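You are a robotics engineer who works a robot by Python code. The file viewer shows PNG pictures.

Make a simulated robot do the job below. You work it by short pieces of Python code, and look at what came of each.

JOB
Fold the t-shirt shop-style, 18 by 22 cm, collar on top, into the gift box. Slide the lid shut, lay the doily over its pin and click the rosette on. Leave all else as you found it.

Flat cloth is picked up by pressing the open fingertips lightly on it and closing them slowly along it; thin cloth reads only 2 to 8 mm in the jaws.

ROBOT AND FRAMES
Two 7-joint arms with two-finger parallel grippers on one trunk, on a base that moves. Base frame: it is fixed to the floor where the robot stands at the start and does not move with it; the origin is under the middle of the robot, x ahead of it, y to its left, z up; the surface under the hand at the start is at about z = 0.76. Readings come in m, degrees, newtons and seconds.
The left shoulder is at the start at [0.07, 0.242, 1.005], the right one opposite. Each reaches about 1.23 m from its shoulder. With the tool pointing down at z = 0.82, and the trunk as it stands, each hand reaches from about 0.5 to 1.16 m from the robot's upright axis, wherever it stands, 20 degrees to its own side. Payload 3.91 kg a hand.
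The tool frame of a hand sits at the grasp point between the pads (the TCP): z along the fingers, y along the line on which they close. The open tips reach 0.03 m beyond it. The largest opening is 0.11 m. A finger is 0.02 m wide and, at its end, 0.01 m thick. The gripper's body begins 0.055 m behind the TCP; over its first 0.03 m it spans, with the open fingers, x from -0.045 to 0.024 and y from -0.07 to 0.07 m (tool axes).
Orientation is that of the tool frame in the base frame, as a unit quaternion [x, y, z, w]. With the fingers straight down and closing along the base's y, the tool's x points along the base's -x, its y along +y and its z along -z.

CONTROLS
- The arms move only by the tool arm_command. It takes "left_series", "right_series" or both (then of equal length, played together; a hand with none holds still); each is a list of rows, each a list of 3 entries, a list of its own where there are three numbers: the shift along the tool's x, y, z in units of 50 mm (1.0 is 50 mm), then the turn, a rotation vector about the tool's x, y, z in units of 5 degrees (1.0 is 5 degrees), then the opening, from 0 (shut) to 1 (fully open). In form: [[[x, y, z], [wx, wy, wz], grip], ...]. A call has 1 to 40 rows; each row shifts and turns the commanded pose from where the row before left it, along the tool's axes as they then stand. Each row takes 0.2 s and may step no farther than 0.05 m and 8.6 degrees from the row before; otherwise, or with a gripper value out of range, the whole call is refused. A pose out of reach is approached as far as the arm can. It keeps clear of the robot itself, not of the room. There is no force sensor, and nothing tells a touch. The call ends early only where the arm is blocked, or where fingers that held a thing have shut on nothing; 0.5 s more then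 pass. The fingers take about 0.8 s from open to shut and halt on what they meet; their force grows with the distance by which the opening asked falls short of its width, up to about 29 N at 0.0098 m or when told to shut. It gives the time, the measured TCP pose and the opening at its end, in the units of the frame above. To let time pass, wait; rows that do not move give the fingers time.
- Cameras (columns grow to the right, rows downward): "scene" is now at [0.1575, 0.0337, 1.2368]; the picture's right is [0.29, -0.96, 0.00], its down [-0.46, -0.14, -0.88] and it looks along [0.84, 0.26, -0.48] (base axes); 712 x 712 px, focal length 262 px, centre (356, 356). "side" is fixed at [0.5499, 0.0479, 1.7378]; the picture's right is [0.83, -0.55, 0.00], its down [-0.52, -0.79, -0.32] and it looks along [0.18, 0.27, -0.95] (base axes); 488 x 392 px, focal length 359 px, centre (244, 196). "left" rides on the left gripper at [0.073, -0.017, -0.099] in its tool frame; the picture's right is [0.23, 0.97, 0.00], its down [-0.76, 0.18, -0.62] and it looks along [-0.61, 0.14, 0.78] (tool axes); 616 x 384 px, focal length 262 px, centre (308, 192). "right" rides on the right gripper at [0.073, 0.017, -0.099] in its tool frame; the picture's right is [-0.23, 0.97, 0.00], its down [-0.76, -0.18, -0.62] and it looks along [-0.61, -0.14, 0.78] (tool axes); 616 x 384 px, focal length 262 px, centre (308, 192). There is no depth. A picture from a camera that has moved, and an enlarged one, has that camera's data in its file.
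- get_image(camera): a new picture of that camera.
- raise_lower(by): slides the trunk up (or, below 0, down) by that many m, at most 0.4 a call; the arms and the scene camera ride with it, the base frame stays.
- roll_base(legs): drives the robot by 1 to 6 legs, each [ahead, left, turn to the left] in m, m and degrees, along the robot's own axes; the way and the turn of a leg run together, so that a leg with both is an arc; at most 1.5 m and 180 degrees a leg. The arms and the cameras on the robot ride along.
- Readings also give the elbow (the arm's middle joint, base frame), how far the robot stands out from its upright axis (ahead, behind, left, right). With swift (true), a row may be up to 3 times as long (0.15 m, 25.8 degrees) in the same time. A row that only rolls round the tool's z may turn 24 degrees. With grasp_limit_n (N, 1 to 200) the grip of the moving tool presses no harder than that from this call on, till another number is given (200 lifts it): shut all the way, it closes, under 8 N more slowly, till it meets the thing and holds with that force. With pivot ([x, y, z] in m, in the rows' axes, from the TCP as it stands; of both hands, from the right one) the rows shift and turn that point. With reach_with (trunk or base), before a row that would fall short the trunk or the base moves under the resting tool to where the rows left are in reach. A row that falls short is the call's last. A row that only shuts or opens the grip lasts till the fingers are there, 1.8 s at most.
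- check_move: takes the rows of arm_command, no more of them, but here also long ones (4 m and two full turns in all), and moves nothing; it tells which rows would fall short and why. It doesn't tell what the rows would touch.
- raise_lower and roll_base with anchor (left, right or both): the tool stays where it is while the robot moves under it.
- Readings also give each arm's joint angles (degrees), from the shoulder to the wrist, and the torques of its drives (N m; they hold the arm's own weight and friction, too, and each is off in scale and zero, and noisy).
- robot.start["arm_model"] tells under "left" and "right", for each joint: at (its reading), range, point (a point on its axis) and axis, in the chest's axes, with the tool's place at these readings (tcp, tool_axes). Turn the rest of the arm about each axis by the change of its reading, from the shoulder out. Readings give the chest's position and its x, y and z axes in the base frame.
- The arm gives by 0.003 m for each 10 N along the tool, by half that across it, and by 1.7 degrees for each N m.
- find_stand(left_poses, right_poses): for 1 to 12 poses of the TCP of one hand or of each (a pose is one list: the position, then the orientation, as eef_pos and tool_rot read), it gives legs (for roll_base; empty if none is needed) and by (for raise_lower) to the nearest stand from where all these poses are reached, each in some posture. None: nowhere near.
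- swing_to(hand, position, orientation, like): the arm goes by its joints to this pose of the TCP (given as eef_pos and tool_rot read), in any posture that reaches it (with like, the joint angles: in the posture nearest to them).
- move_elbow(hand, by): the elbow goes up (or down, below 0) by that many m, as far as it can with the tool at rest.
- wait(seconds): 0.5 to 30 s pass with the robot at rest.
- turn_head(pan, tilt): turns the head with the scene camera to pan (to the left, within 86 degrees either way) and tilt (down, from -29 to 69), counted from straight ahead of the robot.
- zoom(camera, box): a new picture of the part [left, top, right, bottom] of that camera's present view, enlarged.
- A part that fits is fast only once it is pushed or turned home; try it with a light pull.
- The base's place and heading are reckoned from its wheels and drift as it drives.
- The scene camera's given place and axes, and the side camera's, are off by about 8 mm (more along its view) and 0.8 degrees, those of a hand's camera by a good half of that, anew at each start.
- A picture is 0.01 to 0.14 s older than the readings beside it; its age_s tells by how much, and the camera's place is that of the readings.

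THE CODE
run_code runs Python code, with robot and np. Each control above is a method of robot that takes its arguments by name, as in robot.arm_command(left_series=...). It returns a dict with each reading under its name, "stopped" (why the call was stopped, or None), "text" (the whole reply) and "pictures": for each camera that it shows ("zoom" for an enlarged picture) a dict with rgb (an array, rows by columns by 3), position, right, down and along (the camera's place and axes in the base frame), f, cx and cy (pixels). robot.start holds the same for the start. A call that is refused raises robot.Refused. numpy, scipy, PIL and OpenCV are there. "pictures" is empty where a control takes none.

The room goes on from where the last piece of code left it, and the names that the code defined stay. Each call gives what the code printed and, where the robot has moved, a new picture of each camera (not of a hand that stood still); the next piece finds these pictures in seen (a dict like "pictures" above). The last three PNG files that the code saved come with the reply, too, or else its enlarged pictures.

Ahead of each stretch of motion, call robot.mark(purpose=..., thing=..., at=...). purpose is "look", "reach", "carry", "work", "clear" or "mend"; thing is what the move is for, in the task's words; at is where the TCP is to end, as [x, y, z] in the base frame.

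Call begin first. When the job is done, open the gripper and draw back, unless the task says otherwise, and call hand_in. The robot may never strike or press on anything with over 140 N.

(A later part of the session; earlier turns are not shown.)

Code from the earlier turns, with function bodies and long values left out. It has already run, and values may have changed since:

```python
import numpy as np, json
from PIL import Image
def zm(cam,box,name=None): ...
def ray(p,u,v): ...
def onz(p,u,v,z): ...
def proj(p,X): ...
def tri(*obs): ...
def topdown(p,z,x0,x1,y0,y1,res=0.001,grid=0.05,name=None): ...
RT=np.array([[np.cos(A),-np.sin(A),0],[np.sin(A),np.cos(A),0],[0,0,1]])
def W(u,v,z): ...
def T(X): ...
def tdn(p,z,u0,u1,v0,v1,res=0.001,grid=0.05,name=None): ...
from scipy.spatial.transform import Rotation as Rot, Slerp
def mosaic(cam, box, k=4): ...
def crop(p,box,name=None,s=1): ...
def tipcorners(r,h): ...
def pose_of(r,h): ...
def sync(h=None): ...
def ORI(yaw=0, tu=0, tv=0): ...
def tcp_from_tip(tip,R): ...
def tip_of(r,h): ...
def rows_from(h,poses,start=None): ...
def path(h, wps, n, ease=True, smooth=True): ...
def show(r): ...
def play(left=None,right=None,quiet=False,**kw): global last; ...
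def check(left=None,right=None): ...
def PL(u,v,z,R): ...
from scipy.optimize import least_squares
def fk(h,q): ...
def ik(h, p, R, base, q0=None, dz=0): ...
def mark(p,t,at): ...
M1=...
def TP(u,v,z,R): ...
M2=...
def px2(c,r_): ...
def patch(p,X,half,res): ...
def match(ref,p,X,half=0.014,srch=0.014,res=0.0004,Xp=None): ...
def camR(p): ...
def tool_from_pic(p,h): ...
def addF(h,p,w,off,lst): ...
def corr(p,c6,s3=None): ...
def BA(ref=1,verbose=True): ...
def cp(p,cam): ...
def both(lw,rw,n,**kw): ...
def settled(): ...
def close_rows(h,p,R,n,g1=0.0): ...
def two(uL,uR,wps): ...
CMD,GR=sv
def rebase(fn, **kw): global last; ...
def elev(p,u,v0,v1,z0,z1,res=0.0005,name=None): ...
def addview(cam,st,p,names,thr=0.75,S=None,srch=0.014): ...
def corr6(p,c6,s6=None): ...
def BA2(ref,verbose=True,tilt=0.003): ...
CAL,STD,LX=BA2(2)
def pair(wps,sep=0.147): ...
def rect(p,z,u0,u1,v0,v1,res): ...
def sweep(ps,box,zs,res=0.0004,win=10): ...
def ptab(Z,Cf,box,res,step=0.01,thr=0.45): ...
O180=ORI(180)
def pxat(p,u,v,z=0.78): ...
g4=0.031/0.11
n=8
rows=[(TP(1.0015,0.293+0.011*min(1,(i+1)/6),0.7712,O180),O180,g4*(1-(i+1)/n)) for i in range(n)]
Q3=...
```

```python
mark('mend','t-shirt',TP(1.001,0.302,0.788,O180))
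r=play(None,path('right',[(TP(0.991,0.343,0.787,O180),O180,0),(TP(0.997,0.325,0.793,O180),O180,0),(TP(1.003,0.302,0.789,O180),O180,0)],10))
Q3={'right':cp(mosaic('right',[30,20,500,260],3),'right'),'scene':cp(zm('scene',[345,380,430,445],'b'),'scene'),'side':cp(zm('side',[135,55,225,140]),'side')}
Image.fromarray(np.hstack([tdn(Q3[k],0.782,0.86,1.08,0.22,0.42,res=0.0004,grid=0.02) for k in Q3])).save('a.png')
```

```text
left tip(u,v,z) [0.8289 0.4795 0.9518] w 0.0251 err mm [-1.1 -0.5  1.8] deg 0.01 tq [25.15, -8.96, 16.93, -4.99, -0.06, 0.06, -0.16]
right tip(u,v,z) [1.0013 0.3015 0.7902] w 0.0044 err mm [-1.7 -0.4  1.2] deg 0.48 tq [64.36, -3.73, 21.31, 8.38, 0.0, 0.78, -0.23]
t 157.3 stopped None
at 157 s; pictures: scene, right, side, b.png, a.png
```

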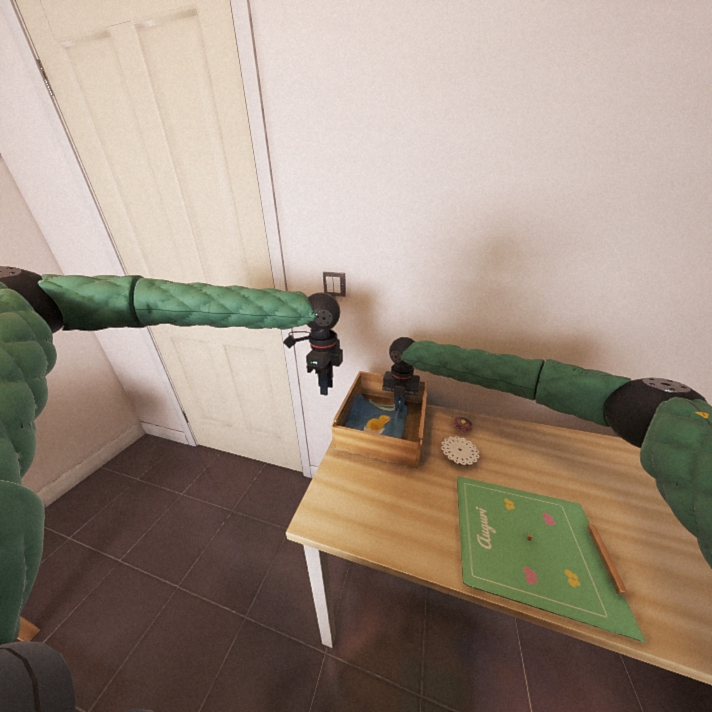

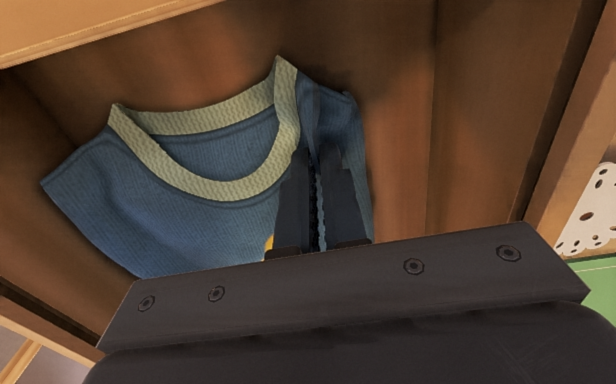

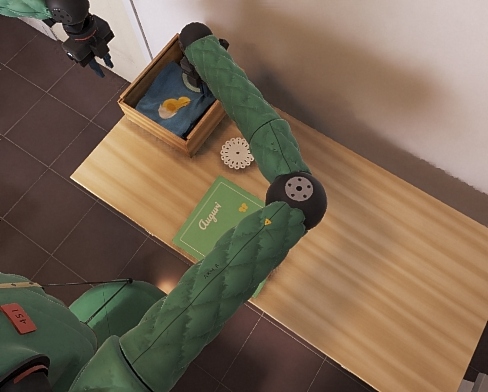

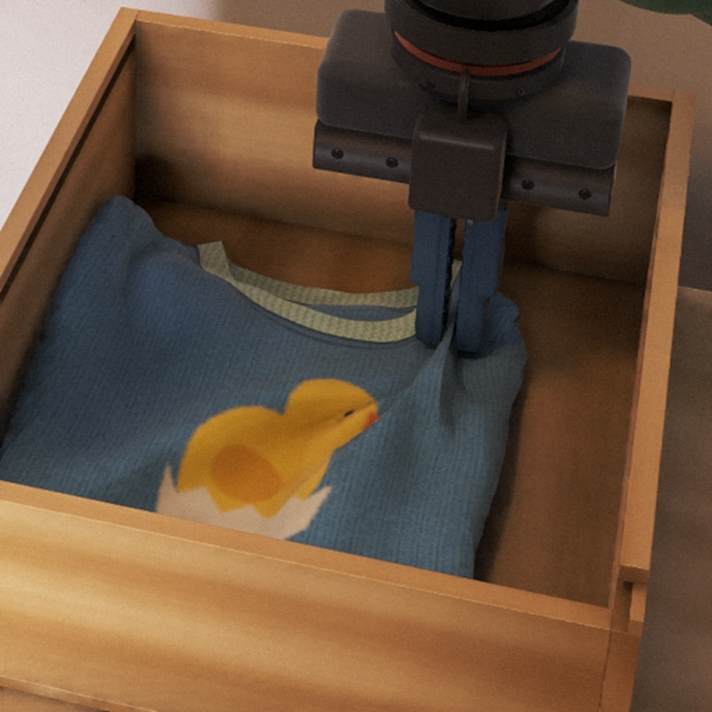

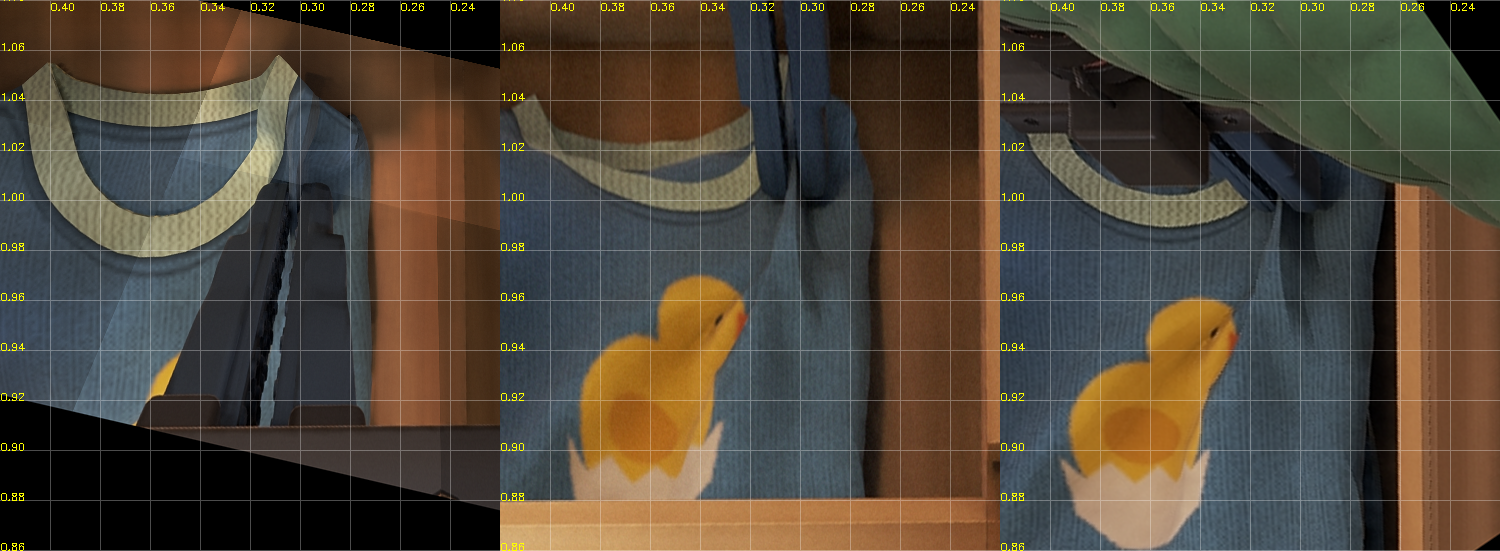

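```python
mark('clear','t-shirt',TP(0.97,0.27,0.90,O180))
g5=0.024/0.11
r=play(None,path('right',[(TP(1.002,0.297,0.790,O180),O180,g5)],3),quiet=True)
r=play(None,path('right',[(TP(1.002,0.295,0.83,O180),O180,g5),(TP(0.995,0.29,0.895,O180),O180,g5)],6))
Q3={'right':cp(mosaic('right',[100,20,480,260],3),'right'),'scene':cp(zm('scene',[345,380,430,445],'b'),'scene'),'side':cp(zm('side',[135,55,225,140],'c'),'side'),'left':cp(mosaic('left',[270,100,490,260],5),'left')}
Image.fromarray(np.hstack([tdn(Q3[k],0.785,0.80,1.09,0.22,0.48,res=0.0007,grid=0.02) for k in Q3])).save('a.png')
```

```text
left tip(u,v,z) [0.8288 0.4795 0.9519] w 0.0251 err mm [-1.2 -0.5  1.9] deg 0.01 tq [24.59, -9.6, 16.67, -5.69, -0.12, 0.07, -0.17]
right tip(u,v,z) [0.993  0.2894 0.8959] w 0.0238 err mm [-2.1 -0.5  0.9] deg 0.52 tq [61.31, -3.54, 22.05, 4.96, 0.16, 0.59, -0.42]
t 159.9 stopped None
at 160 s; pictures: scene, right, side, b.png, c.png, a.png
```

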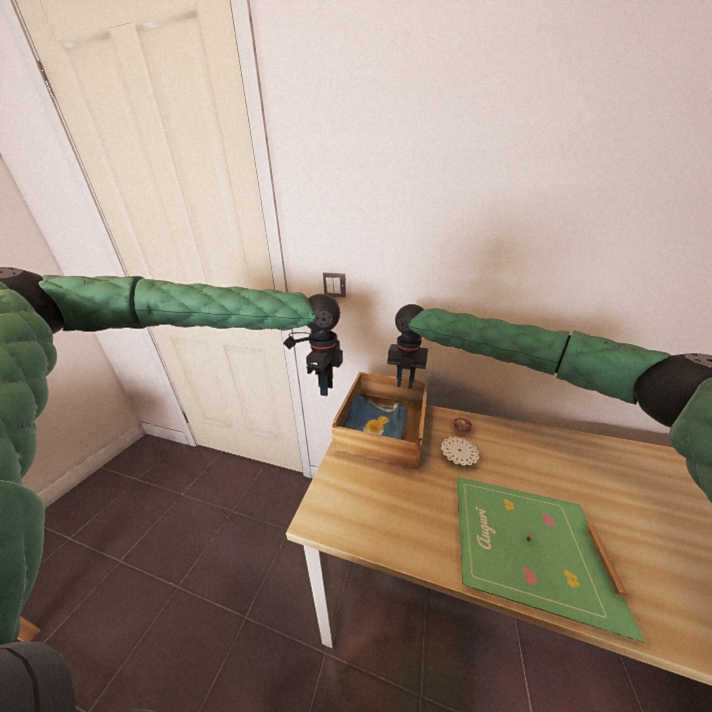

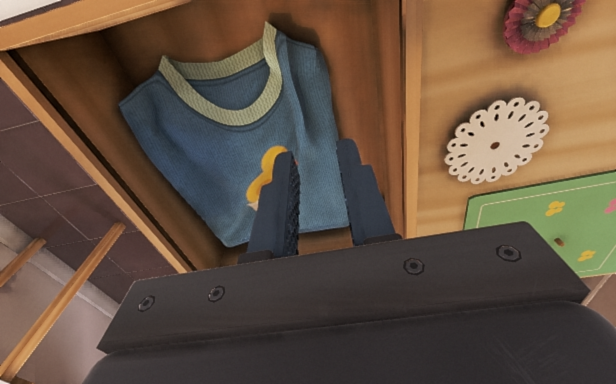

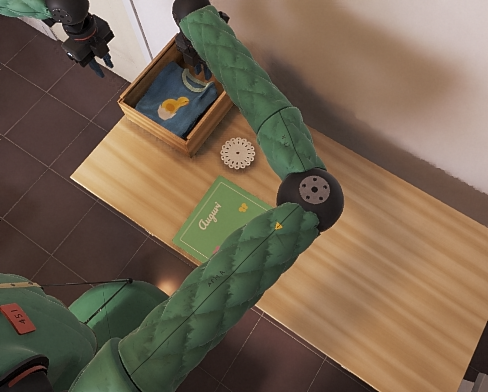

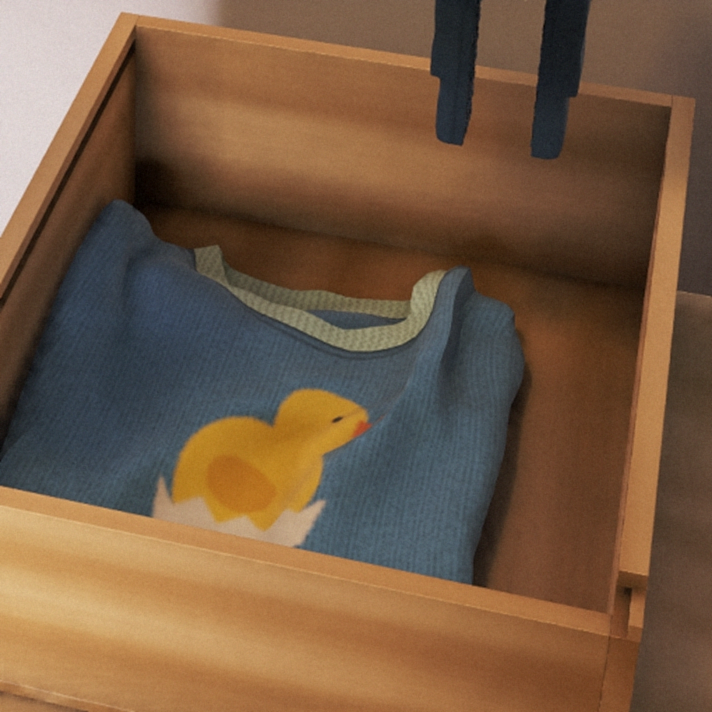

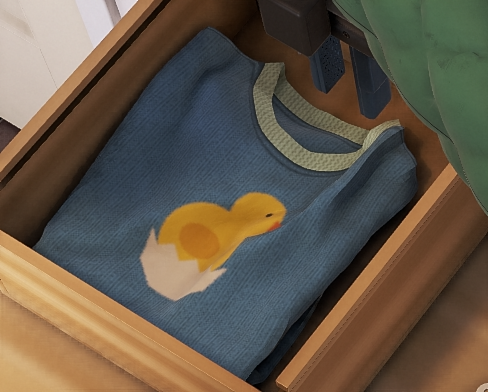

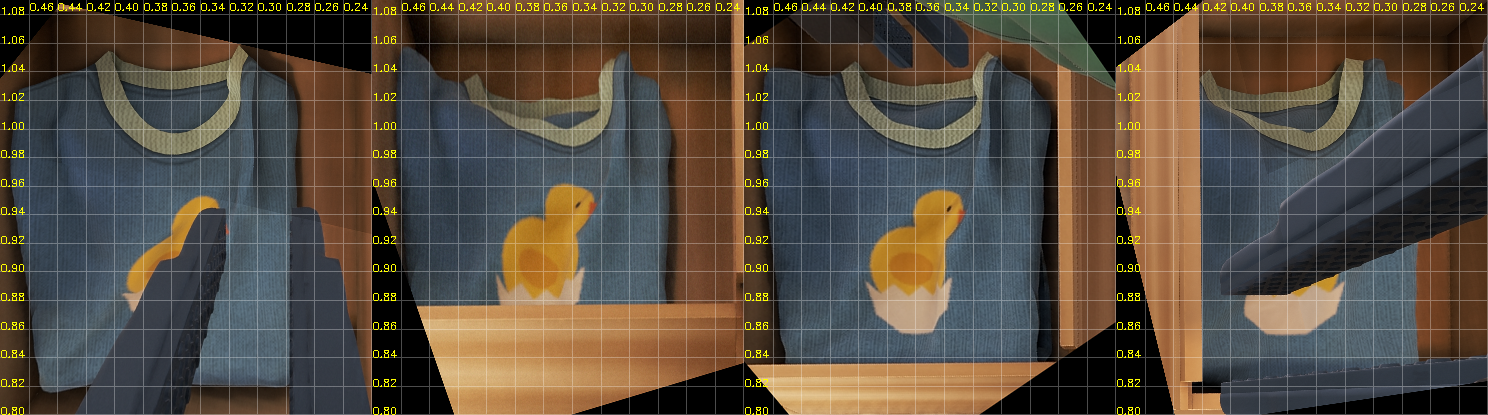

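```python
box=(0.83,1.06,0.255,0.465)
Z,Cf=sweep([Q3['scene'],Q3['left'],Q3['right'],Q3['side']],box,np.arange(0.762,0.825,0.0005))
ptab(Z,Cf,box,0.0004,thr=0.5)
H1=cp(zm('scene',[575,510,645,605],'a'),'scene');H2=zm('left',[260,40,340,140],'b');
Image.fromarray(M2['right']['rgb'][250:760,1250:1600]).resize((700,1020)).save('c.png')
```

```text
455 445 435 425 415 405 395 385 375 365 355 345 335 325 315 305 295 285 275 265
1.050  50  49  48   .   9   8   3   3   .   .   4   3  -2  14   .   .   .  35  36  37
1.040  51  50   .  15  11   8   3   3   3   5   5   3   3  16  24  16  19  19   .   .
1.030  52   .   .   .  19  23  13   4   4   2   2   6   5  17   9  25   .  19   .   .
1.020  41  48   .   .  20  21   .   4   4   4  10  10   .  14  23  32  21  21   4   1
1.010  42  49  23   .   .   .  25   .   .   .   .   .  18  17  22  33  21  20   7   2
1.000  43  54  40  40  27   .  26  27  23  25  20  19  18  17  19  33  21  21   9   1
0.990  43  51   .  38  25  29   4  27  28  28   .  47  19  20  56  34  34  22  11  -0
0.980  44  45   .  42   3  27  14  12  29  28  26   .  20  19   .  34  35  21  12   1
0.970  44  43  16  31   .  27  30  12  30  27  26  23  21  20  34  34  32  14  14   2
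0.960  43  44   .  31  52  26  29  11  27  27  27  25  24  23  33  34   .  26  15   3
0.950  42  42  49   .   5   2  26  31  30  30  29   .  24   .   .  32  27  27  15   2
0.940  41  42  50  50  51  54  28  31  30  29  29   .   .  26   .   5  25  27  15   2
0.930  40  40  50  51  53   .  24  34  33   .  27   3   .   .  33  24  25  27  16   .
0.920  39  39  19  23  27   5   .  33  33  31   .   .  32  32   .  22  23  27  15  27
0.910  37   6  20  16  26  26   .  32  33   .   .   .   .   .   .  23  34  27  49   7
0.900   4  36  18  30  26   .  29  29   .   .   .   .  29   .  23  22  24  27  49  37
0.890   2  35  18  25  23   .  26  -3  -3  -3  15   .  30  27  23  22  26  27  50  38
0.880  31  -1  30  30  24   .  15  20   .   .   .   .  30   .  22  22   .  50  50  38
0.870  34  34  -3  22  24   .   .  16  15   .  11   .  30   .  40  45  42  26  50  38
0.860  32  33  38   .  21   .   .   .   .  24  23   .   .  13  22  49   .  50  50  38
0.850  22  31  38  25  22   .   .   .   .   .   .   .   .  25  24   .   .  14  14  39
0.840  25  46  46  46   .   .   .   .   .   .   .   .  43  43   .   .  43   .  29  39
0.830  25  25  47  48  40  31  31   .  48   .   .   .   .   .   .   6   5   3   .   .
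at 160 s; pictures: a.png, b.png, c.png
```

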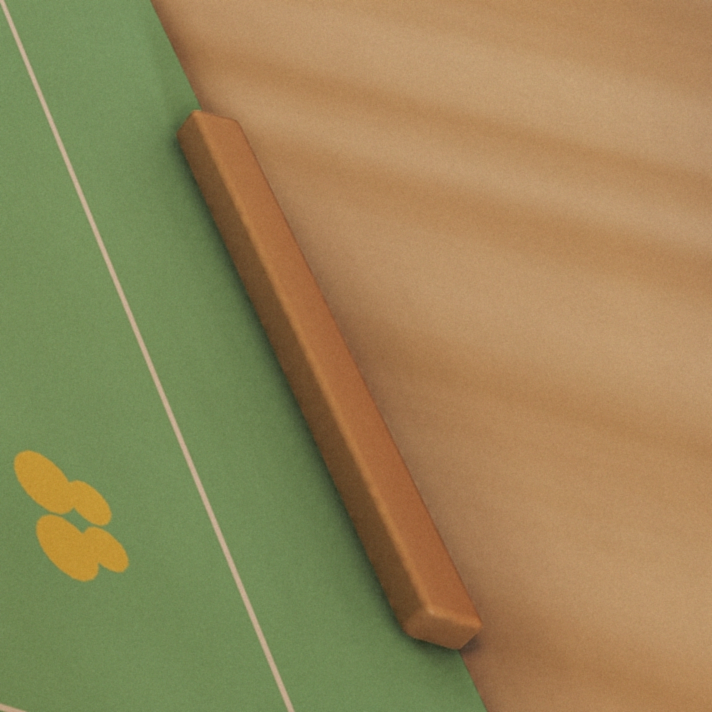

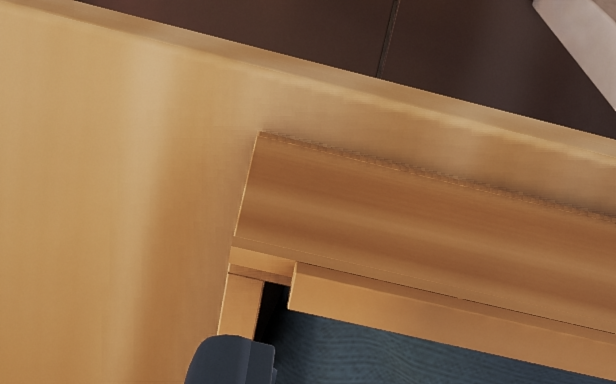

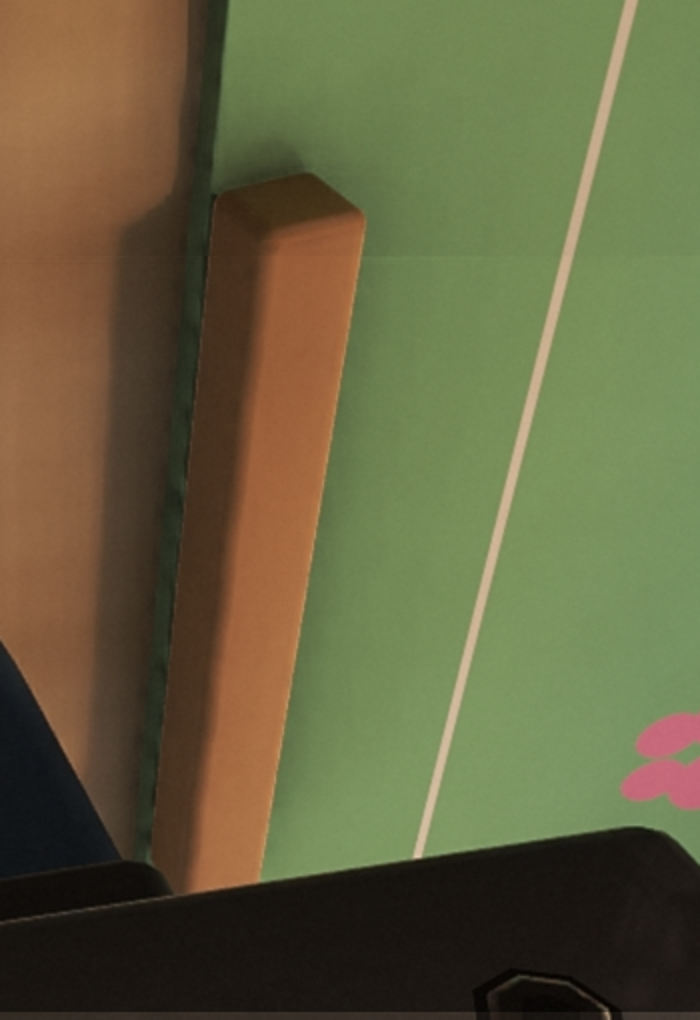

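```python
LS=cp(mosaic('scene',[445,465,655,650],5),'scene')
s1=corr6(M1['scene'],CAL['scene'],STD[1]);sd=cp(M1['side'],'side');r2=corr6(M2['right'],CAL['right'],STD[1])
Image.fromarray(np.hstack([tdn(p,0.7644,0.56,0.84,-0.18,0.14,res=0.0005,grid=0.02) for p in(LS,sd)])).save('a.png')
Image.fromarray(np.vstack([np.hstack([tdn(p,z,0.625,0.775,-0.18,-0.135,res=0.0003,grid=0.01) for p in(H1,s1,sd,r2)]) for z in(0.7775,)])).save('b.png')
```

```text
at 160 s; pictures: a.png, b.png
```

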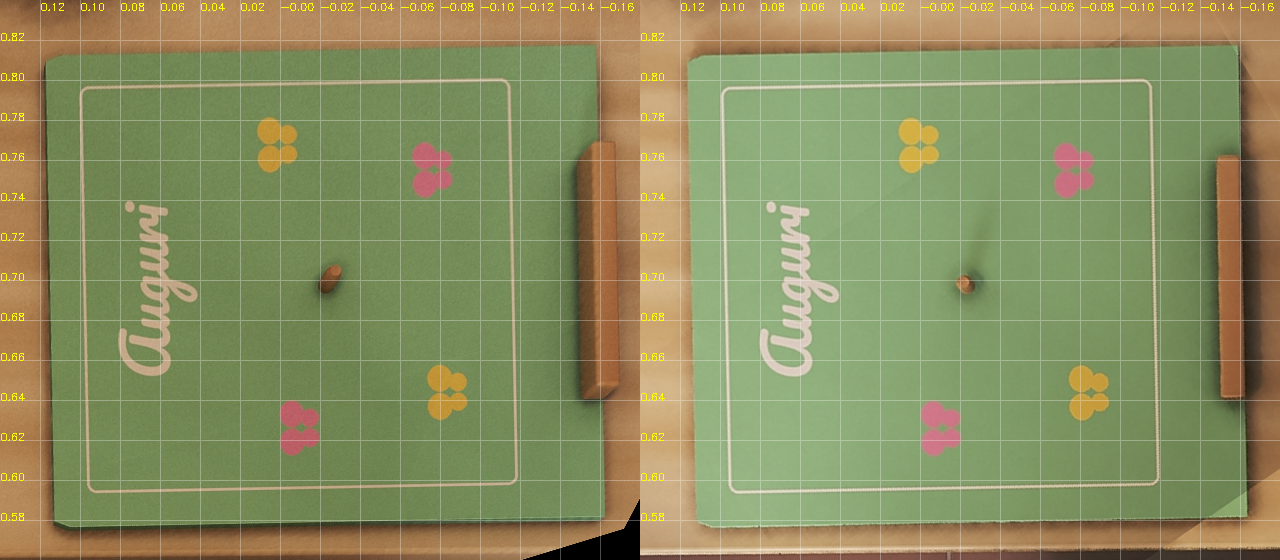

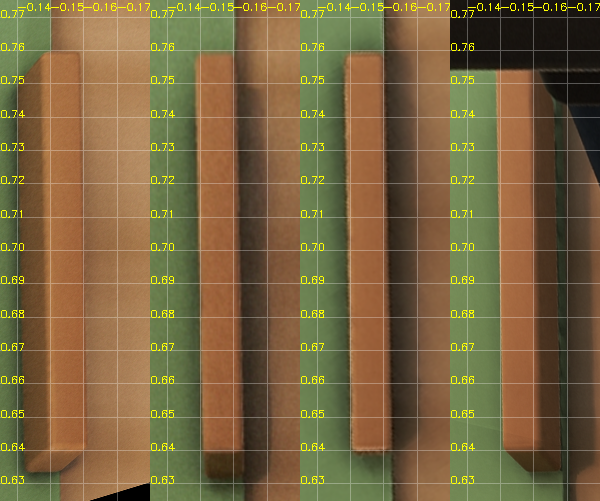

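```python
OH=ORI(181.05);g6=0.036/0.11
Rw=path('right',[(TP(0.90,0.13,0.90,OH),OH,0.28),(TP(0.73,-0.12,0.85,OH),OH,g6),(TP(0.701,-0.155,0.795,OH),OH,g6)],17)
c=check(None,Rw)
if 'every row is in reach' in c['text']:
    mark('reach','lid',TP(0.70,-0.155,0.7655,OH));r=play(None,Rw)
    G1=mosaic('right',[100,0,500,260],3)
    Image.fromarray(np.hstack([tdn(cp(G1,'right'),z,0.60,0.80,-0.20,-0.04,res=0.0003,grid=0.01) for z in(0.7644,0.7765)])).save('a.png')
```

```text
right_series max step 0.955335108095774 0.2245717421114574
every row is in reach
left tip(u,v,z) [0.8288 0.4777 0.9522] w 0.0251 err mm [-1.2 -2.3  2.2] deg 0.12 tq [24.91, -9.28, 16.7, -5.33, -0.11, 0.17, -0.1]
right tip(u,v,z) [ 0.701  -0.1558  0.7938] w 0.0367 err mm [-0.  -1.  -1.2] deg 0.36 tq [33.51, 1.04, 18.8, 9.62, -0.02, 0.63, -0.43]
t 164.2 stopped None
at 164 s; pictures: scene, right, side, a.png
```

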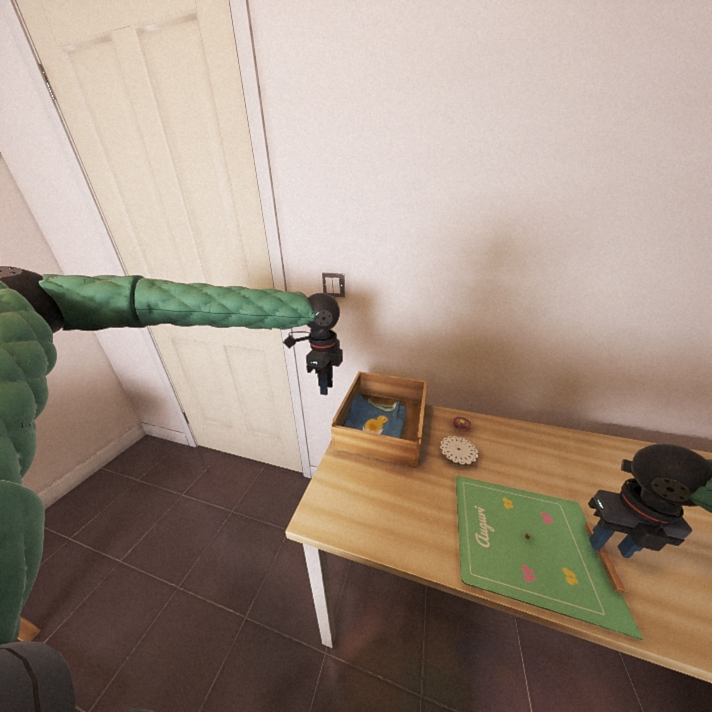

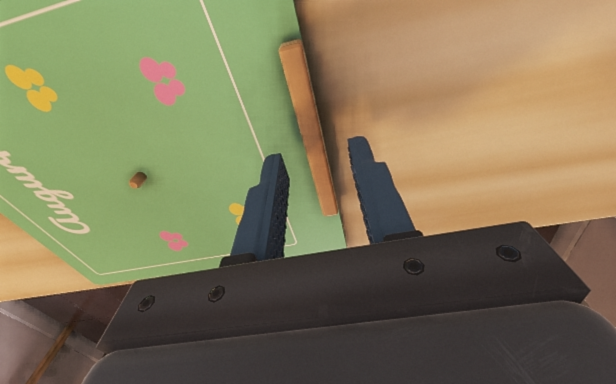

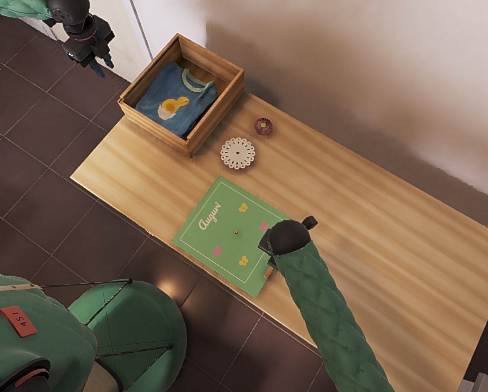

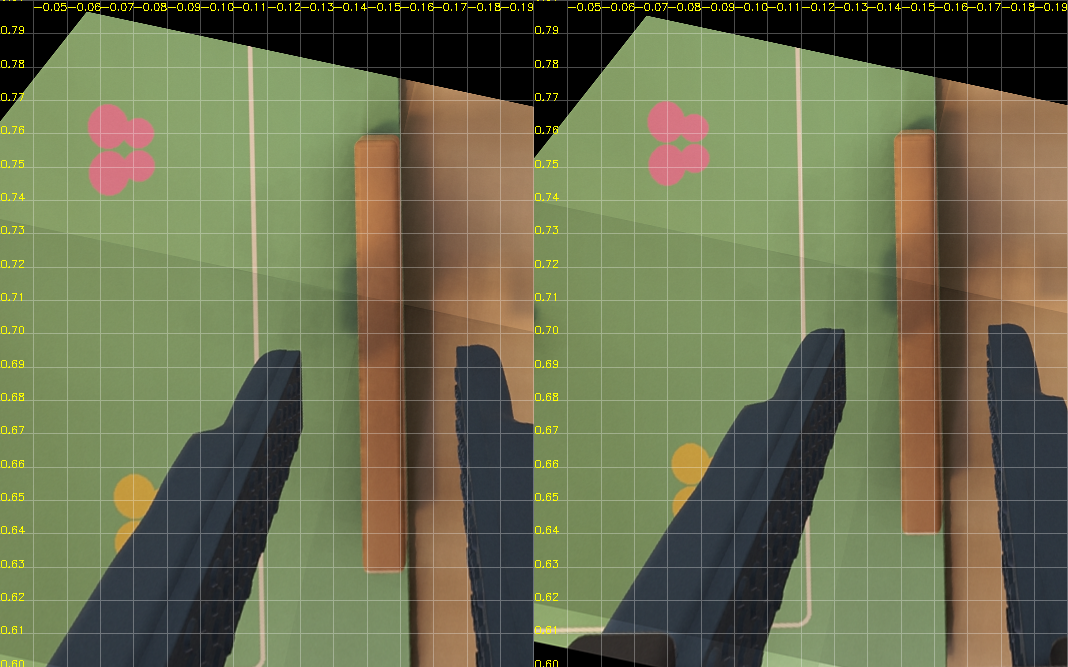

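```python
r=play(None,path('right',[(TP(0.700,-0.1544,0.7664,OH),OH,0.028/0.11)],3))
r=play(None,[(CMD['right'][0],OH,0.0)])
G2=mosaic('right',[0,0,400,280],3)
mark('carry','lid',TP(0.53,0.338,0.853,ORI(90)))
r=play(None,path('right',[(TP(0.700,-0.1544,0.81,OH),OH,0)],5))
G3=mosaic('right',[0,0,400,280],3)
zm('scene',[440,440,680,650],'a');Image.fromarray(np.hstack([G2['rgb'],G3['rgb']])[::2,::2]).save('b.png')
```

```text
left tip(u,v,z) [0.8288 0.4778 0.9522] w 0.0251 err mm [-1.2 -2.2  2.2] deg 0.12 tq [25.27, -8.72, 16.9, -5.0, -0.1, 0.08, -0.13]
right tip(u,v,z) [ 0.6994 -0.1553  0.7654] w 0.0277 err mm [-0.6 -0.9 -1. ] deg 0.12 tq [32.56, 4.37, 18.88, 8.68, -0.01, 0.74, -0.08]
t 165.3 stopped None
left tip(u,v,z) [0.8288 0.4778 0.9522] w 0.0251 err mm [-1.2 -2.2  2.2] deg 0.12 tq [25.27, -9.34, 16.53, -4.94, -0.14, 0.08, -0.07]
right tip(u,v,z) [ 0.7    -0.1548  0.7657] w 0.0116 err mm [-0.  -0.4 -0.7] deg 0.12 tq [32.32, 1.45, 16.8, 8.65, 0.33, 0.76, -0.2]
t 166.0 stopped None
left tip(u,v,z) [0.8289 0.4779 0.9521] w 0.0251 err mm [-1.  -2.2  2.1] deg 0.12 tq [25.5, -9.22, 16.9, -4.73, -0.12, 0.05, -0.09]
right tip(u,v,z) [ 0.6994 -0.1552  0.809 ] w 0.0116 err mm [-0.8 -0.8 -1. ] deg 0.28 tq [34.67, -0.06, 20.57, 7.78, 0.32, 0.99, -0.04]
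t 167.4 stopped None
at 167 s; pictures: scene, right, side, a.png, b.png
```

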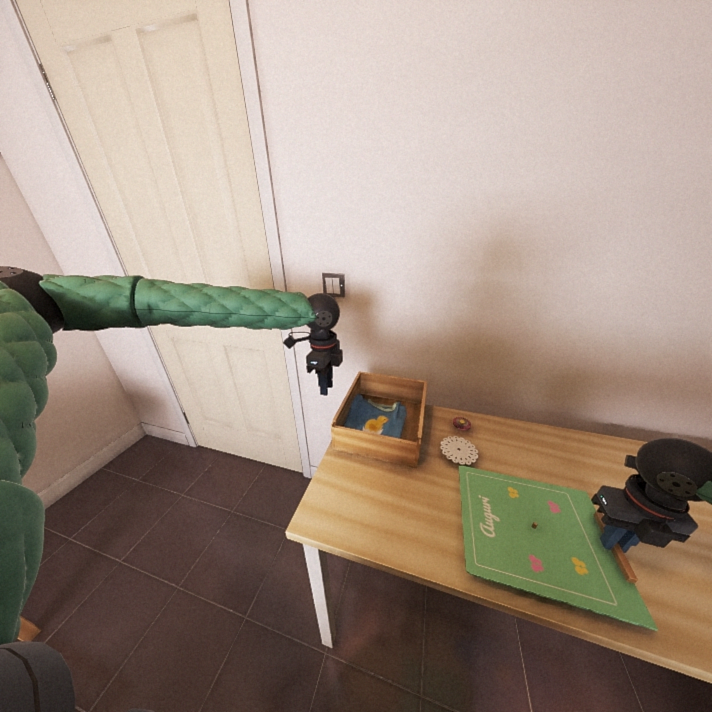

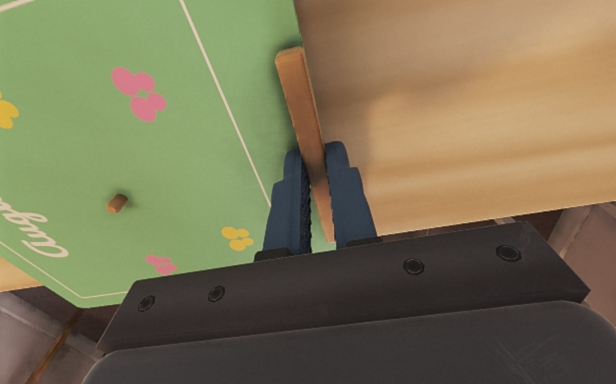

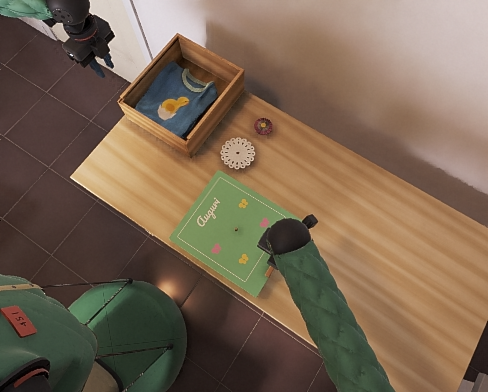

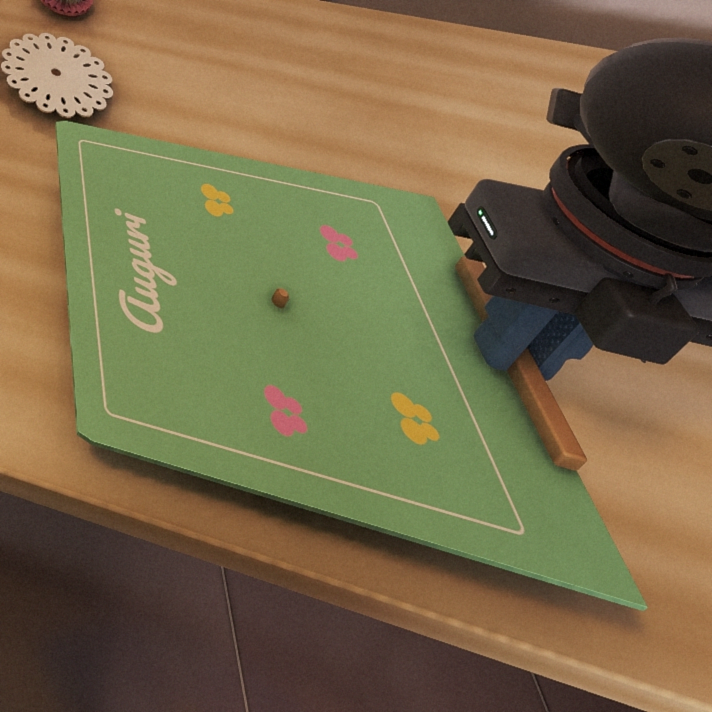

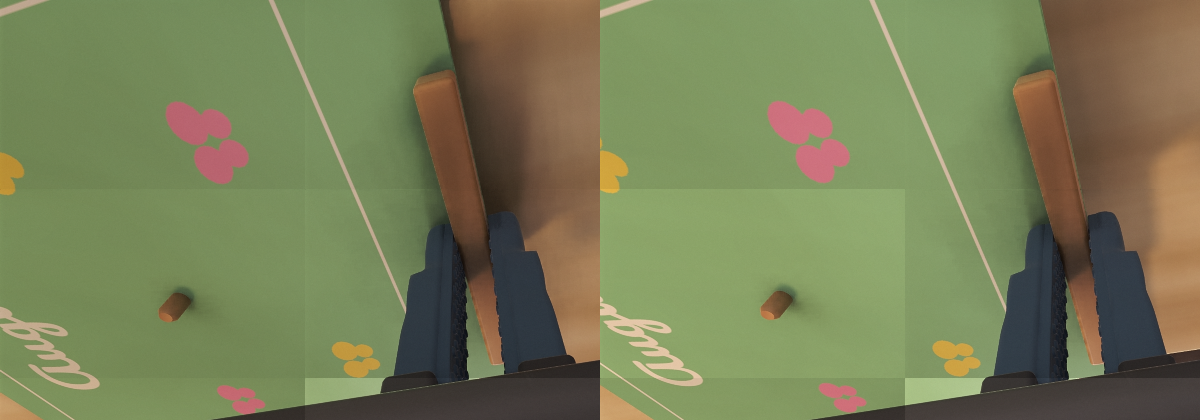

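```python
aL=np.radians(1.05)
LID0=(W(0.6993,-0.160,0.7644),RT@np.array([[-np.sin(aL),-np.cos(aL),0],[np.cos(aL),-np.sin(aL),0],[0,0,1]]))
LREF=cp(M1['side'],'side')
LPTS=np.array([LID0[1].T@(LX[n]-LID0[0]) for n in LX if n.startswith('lid_')]);LPTS[:,2]=0
LPTS=np.vstack([LPTS,[[0.222,0.02,0],[0.222,-0.005,0],[0.22,0.04,0]]])
def inframe(p,F):
    # the camera p as seen from frame F, handed over so that patch() and match() work on that frame's z=0 plane
    q=dict(p);q['position']=RT@(F[1].T@(np.array(p['position'])-F[0]))
    for k in('right','down','along'): q[k]=RT@(F[1].T@np.array(p[k]))
    return q
def lidpose(ps,F,srch=0.008,thr=0.85,verbose=True):
    ref=inframe(LREF,LID0)
    for it in range(2):
        ob=[]
        for k,p in enumerate(ps):
            q=inframe(p,F)
            for X in LPTS:
                m=match(ref,q,RT@X,srch=srch if it==0 else 0.003)
                if m and m[1]>thr: ob.append((k,X,m[0]))
        def f(x):
            R=F[1]@Rot.from_rotvec(x[3:]).as_matrix();o=F[0]+F[1]@x[:3]
            return np.concatenate([(proj(ps[k],o+R@X)-uv)/ps[k]['f']*1000 for k,X,uv in ob])
        s=least_squares(f,np.zeros(6),loss='soft_l1',x_scale=0.001);x=s.x
        F=(F[0]+F[1]@x[:3],F[1]@Rot.from_rotvec(x[3:]).as_matrix())
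    if verbose: print('n',[sum(o[0]==k for o in ob) for k in range(len(ps))],'rms mrad',round(np.sqrt(np.mean(s.fun**2)),2),'origin',T(F[0]),'ypr',np.round(Rot.from_matrix(RT.T@F[1]).as_euler('ZYX',degrees=True),2),'lead',T(F[0]+F[1]@[0.2755,0,0]))
    return F
def intool(F,p,h='right'):
    q,R=tool_from_pic(p,h);R=R.as_matrix();return (R.T@(F[0]-q),R.T@F[1])
def fromtool(G,q,R): return (q+R.as_matrix()@G[0],R.as_matrix()@G[1])
F1=lidpose([cp(G1,'right')],LID0);F2=lidpose([cp(G2,'right')],LID0)
GT2=intool(F2,G2)
F3=lidpose([cp(G3,'right')],fromtool(GT2,*tool_from_pic(G3,'right')))
LS3=cp(mosaic('scene',[445,455,665,640],4),'scene');LD3=cp(mosaic('side',[160,160,310,310],4),'side')
F3b=lidpose([LS3,LD3],F3);F3c=lidpose([LS3,LD3,cp(G3,'right')],F3)
GT=intool(F3,G3);print(GT2[0],GT[0],np.round(Rot.from_matrix(GT2[1].T@GT[1]).as_rotvec(degrees=True),2))
```

```text
n [2] rms mrad 0.0 origin [ 0.6996 -0.1595  0.7643] ypr [91.1   0.01 -0.02] lead [0.6943 0.1159 0.7642]
n [5] rms mrad 0.07 origin [ 0.6994 -0.1601  0.7642] ypr [91.07 -0.18 -0.2 ] lead [0.6943 0.1153 0.7651]
n [6] rms mrad 0.17 origin [ 0.6988 -0.1604  0.8073] ypr [91.19  0.29 -0.28] lead [0.6931 0.115  0.8059]
n [13, 11] rms mrad 0.33 origin [ 0.6992 -0.1602  0.8072] ypr [91.13  0.47 -0.26] lead [0.6937 0.1152 0.805 ]
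n [13, 11, 6] rms mrad 0.51 origin [ 0.6988 -0.1602  0.8072] ypr [91.18  0.29 -0.23] lead [0.6931 0.1152 0.8058]
[-0.001   0.0046  0.0316] [-0.001   0.0046  0.0317] [0.1  0.58 0.08]
at 167 s; pictures: 474_zoom.png, 475_zoom.png, 476_zoom.png
```

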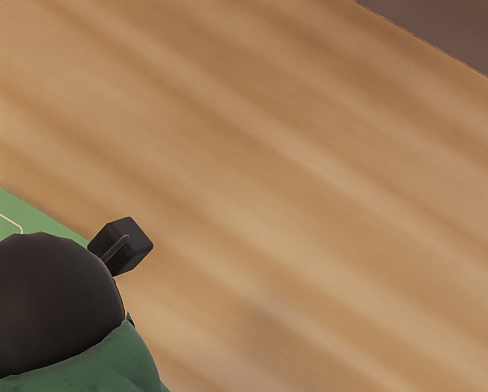

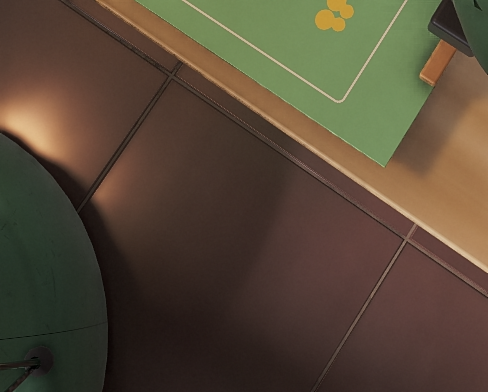

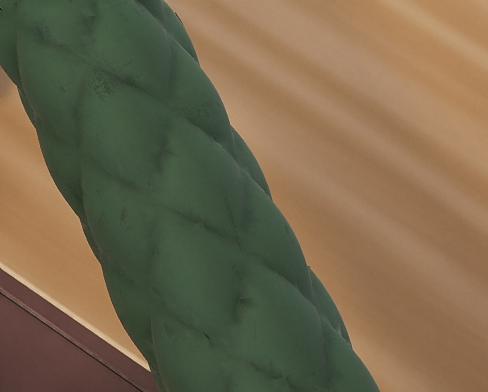

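```python
def tool_for_lid(lead,yaw,pitch=0,roll=0,G=None):
    G=G or GT
    Rl=RT@Rot.from_euler('ZYX',[yaw,pitch,roll],degrees=True).as_matrix();o=W(*lead)-Rl@[0.2755,0,0]
    Rt=Rl@G[1].T;return o-Rt@G[0],Rot.from_matrix(Rt)
pe,Re=tool_for_lid((0.785,0.3394,0.858),0.5)
Rw=path('right',[(TP(0.675,-0.12,0.865,ORI(175)),ORI(175),0),(TP(0.56,0.05,0.885,ORI(138)),ORI(138),0),(TP(0.50,0.25,0.88,ORI(103)),ORI(103),0),(pe+W(0.001,0,-0.0005),Re,0)],26)
md=9
for q,R,_ in Rw:
    F=fromtool(GT,q,R);pts=np.array([T(F[0]+F[1]@[a,b,-0.005]) for a in np.linspace(0,0.2755,10) for b in np.linspace(-0.118,0.118,10)])
    d=np.linalg.norm(np.maximum(0,np.maximum([0.805,0.216,0.75]-pts,pts-[1.093,0.465,0.861])),axis=1).min();md=min(md,d)
print('least gap to box',md)
c=check(None,Rw)
if 'every row is in reach' in c['text'] and md>0.015:
    mark('carry','lid',pe);r=play(None,Rw)
    zm('scene',[320,400,440,520],'a');zm('side',[90,70,220,200],'b');
```

```text
least gap to box 0.017603221112337423
right_series max step 0.6201708442869217 5.257284217535424
right hand would fall short: row 10, 11, 12, 13, 14, 15, 16, 17, 18, 19, 20, 21, 22, 23, 24, 25, 26 (row 10: joint 4 at its end (1 is at the shoulder); short by 0.012 m and 2.0 degrees; another posture of the arm reaches the last pose; with reach_with the robot looks for a place from which the rows are in reach)
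at 167 s; pictures: scene, side
```

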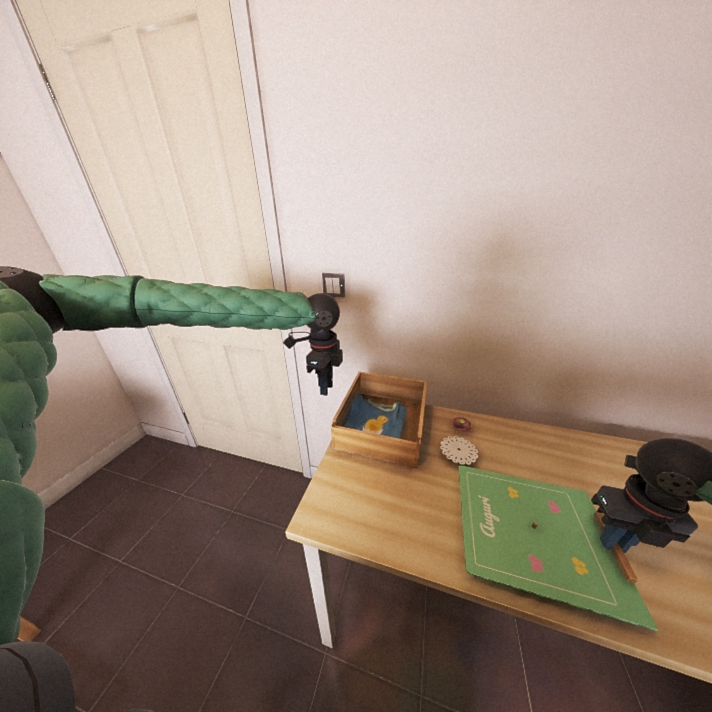

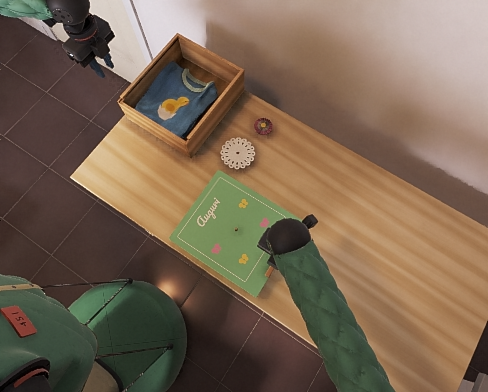

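```python
Rw=path('right',[(TP(0.69,-0.11,0.868,ORI(174)),ORI(174),0),(TP(0.645,0.08,0.897,ORI(138)),ORI(138),0),(TP(0.545,0.27,0.892,ORI(101)),ORI(101),0),(TP(0.517,0.332,0.875,ORI(91)),ORI(91),0),(pe+W(0.001,0,-0.0005),Re,0)],28)
md=9
for q,R,_ in Rw:
    F=fromtool(GT,q,R);pts=np.array([T(F[0]+F[1]@[a,b,-0.005]) for a in np.linspace(0,0.2755,10) for b in np.linspace(-0.118,0.118,10)])
    d=np.linalg.norm(np.maximum(0,np.maximum([0.805,0.216,0.75]-pts,pts-[1.093,0.465,0.861])),axis=1).min();md=min(md,d)
print('least gap to box',md)
c=check(None,Rw)
if 'every row is in reach' in c['text'] and md>0.015:
    mark('carry','lid',pe);r=play(None,Rw)
    zm('scene',[320,400,440,520],'a');zm('side',[90,70,220,200],'b');
```

```text
least gap to box 0.012714735265756406
right_series max step 0.5706358769764982 4.95386819795466
every row is in reach
at 167 s; pictures: scene, side
```

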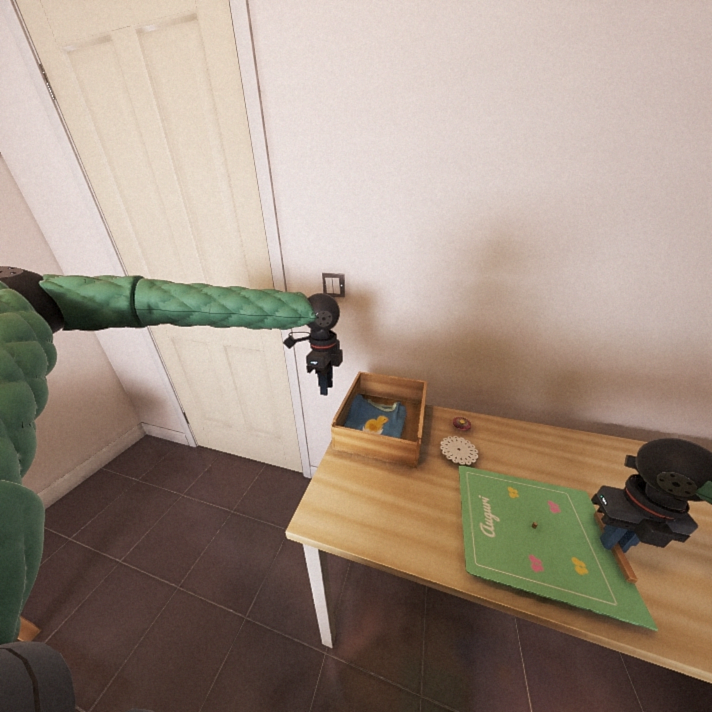

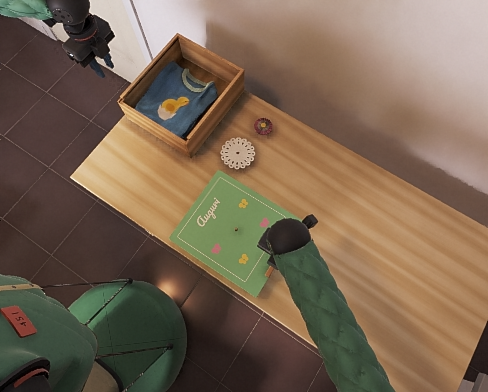

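```python
Rw=path('right',[(TP(0.685,-0.115,0.875,ORI(174)),ORI(174),0),(TP(0.635,0.08,0.903,ORI(138)),ORI(138),0),(TP(0.535,0.27,0.897,ORI(101)),ORI(101),0),(TP(0.514,0.333,0.878,ORI(91)),ORI(91),0),(pe+W(0.001,0,-0.0005),Re,0)],28)
ds=[]
for q,R,_ in Rw:
    F=fromtool(GT,q,R);pts=np.array([T(F[0]+F[1]@[a,b,-0.005]) for a in np.linspace(0,0.2755,20) for b in np.linspace(-0.118,0.118,20)])
    ds.append(np.linalg.norm(np.maximum(0,np.maximum([0.805,0.216,0.75]-pts,pts-[1.093,0.465,0.861])),axis=1).min())
print('gaps to box',np.round(ds,3))
c=check(None,Rw)
if 'every row is in reach' in c['text'] and min(ds)>0.015:
    mark('carry','lid',pe);r=play(None,Rw)
    zm('scene',[320,400,440,520],'a');zm('side',[90,70,220,200],'b');
```

```text
gaps to box [0.096 0.092 0.088 0.083 0.075 0.067 0.058 0.045 0.032 0.026 0.029 0.031
 0.032 0.032 0.032 0.032 0.031 0.03  0.03  0.029 0.027 0.026 0.024 0.02
 0.019 0.02  0.018 0.018]
right_series max step 0.5957510486362162 4.905201653166987
every row is in reach
left tip(u,v,z) [0.8288 0.4795 0.9518] w 0.0251 err mm [-1.2 -0.5  1.8] deg 0.01 tq [24.99, -8.92, 16.83, -4.48, -0.12, 0.18, -0.16]
right tip(u,v,z) [0.5127 0.3355 0.8594] w 0.0116 err mm [-2.5 -0.8  0.2] deg 0.59 tq [48.99, -5.8, 18.4, 7.18, -0.11, 0.63, -0.42]
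t 173.4 stopped None
at 173 s; pictures: scene, right, side, a.png, b.png
```

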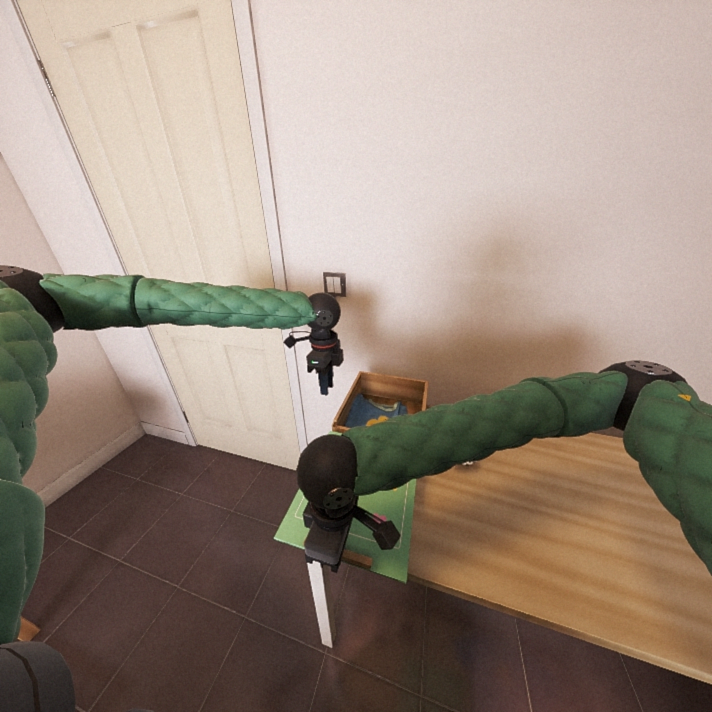

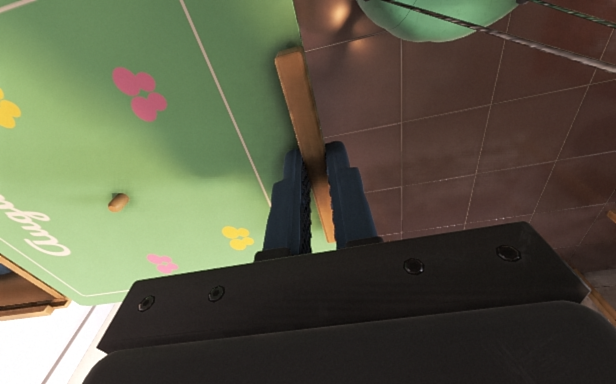

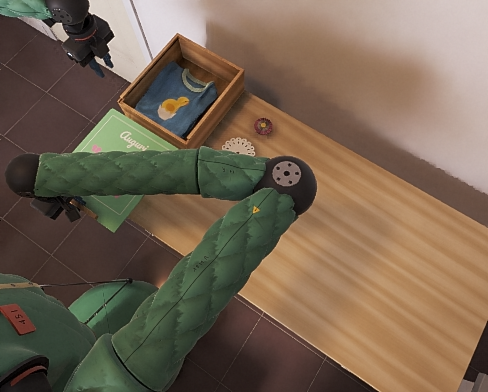

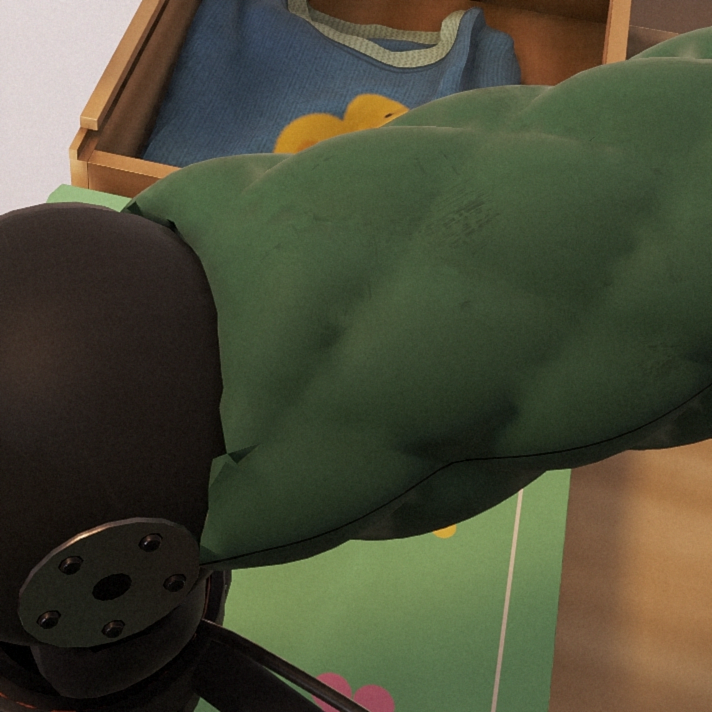

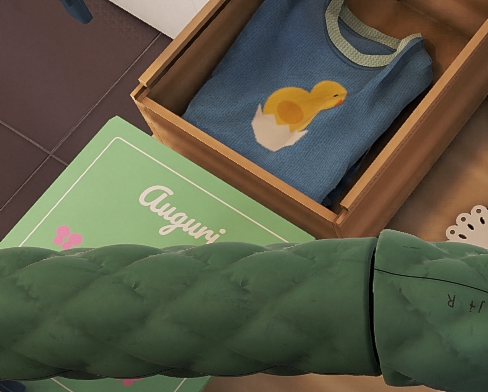

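```python
def grab():
    return {'left':mosaic('left',[0,40,400,290],4),'right':mosaic('right',[0,0,320,330],3),'side':mosaic('side',[70,85,215,235],6),'scene':mosaic('scene',[270,400,430,590],4)}
K=grab();Kc={k:cp(v,k) for k,v in K.items()}
F=fromtool(GT,*tool_from_pic(K['right'],'right'))
for k in('right','left','side'): print(k,end=' ');lidpose([Kc[k]],F)
print('all',end=' ');F4=lidpose(list(Kc.values()),F)
Image.fromarray(K['left']['rgb'][100:900,800:1500]).save('a.png')
Image.fromarray(K['side']['rgb'][:500]).save('b.png')
zm('right',[0,250,130,331],'c');
```

```text
right n [7] rms mrad 0.33 origin [0.5082 0.3357 0.8573] ypr [1.05 0.05 0.4 ] lead [0.7837 0.3408 0.857 ]
left n [9] rms mrad 0.21 origin [0.507  0.3353 0.8583] ypr [0.94 0.43 0.47] lead [0.7825 0.3398 0.8562]
side n [7] rms mrad 0.07 origin [0.508  0.3355 0.8577] ypr [0.98 0.12 0.37] lead [0.7834 0.3402 0.8572]
all n [9, 6, 7, 0] rms mrad 0.47 origin [0.5075 0.3356 0.8586] ypr [1.   0.29 0.41] lead [0.7829 0.3404 0.8572]
at 173 s; pictures: a.png, b.png, c.png
```

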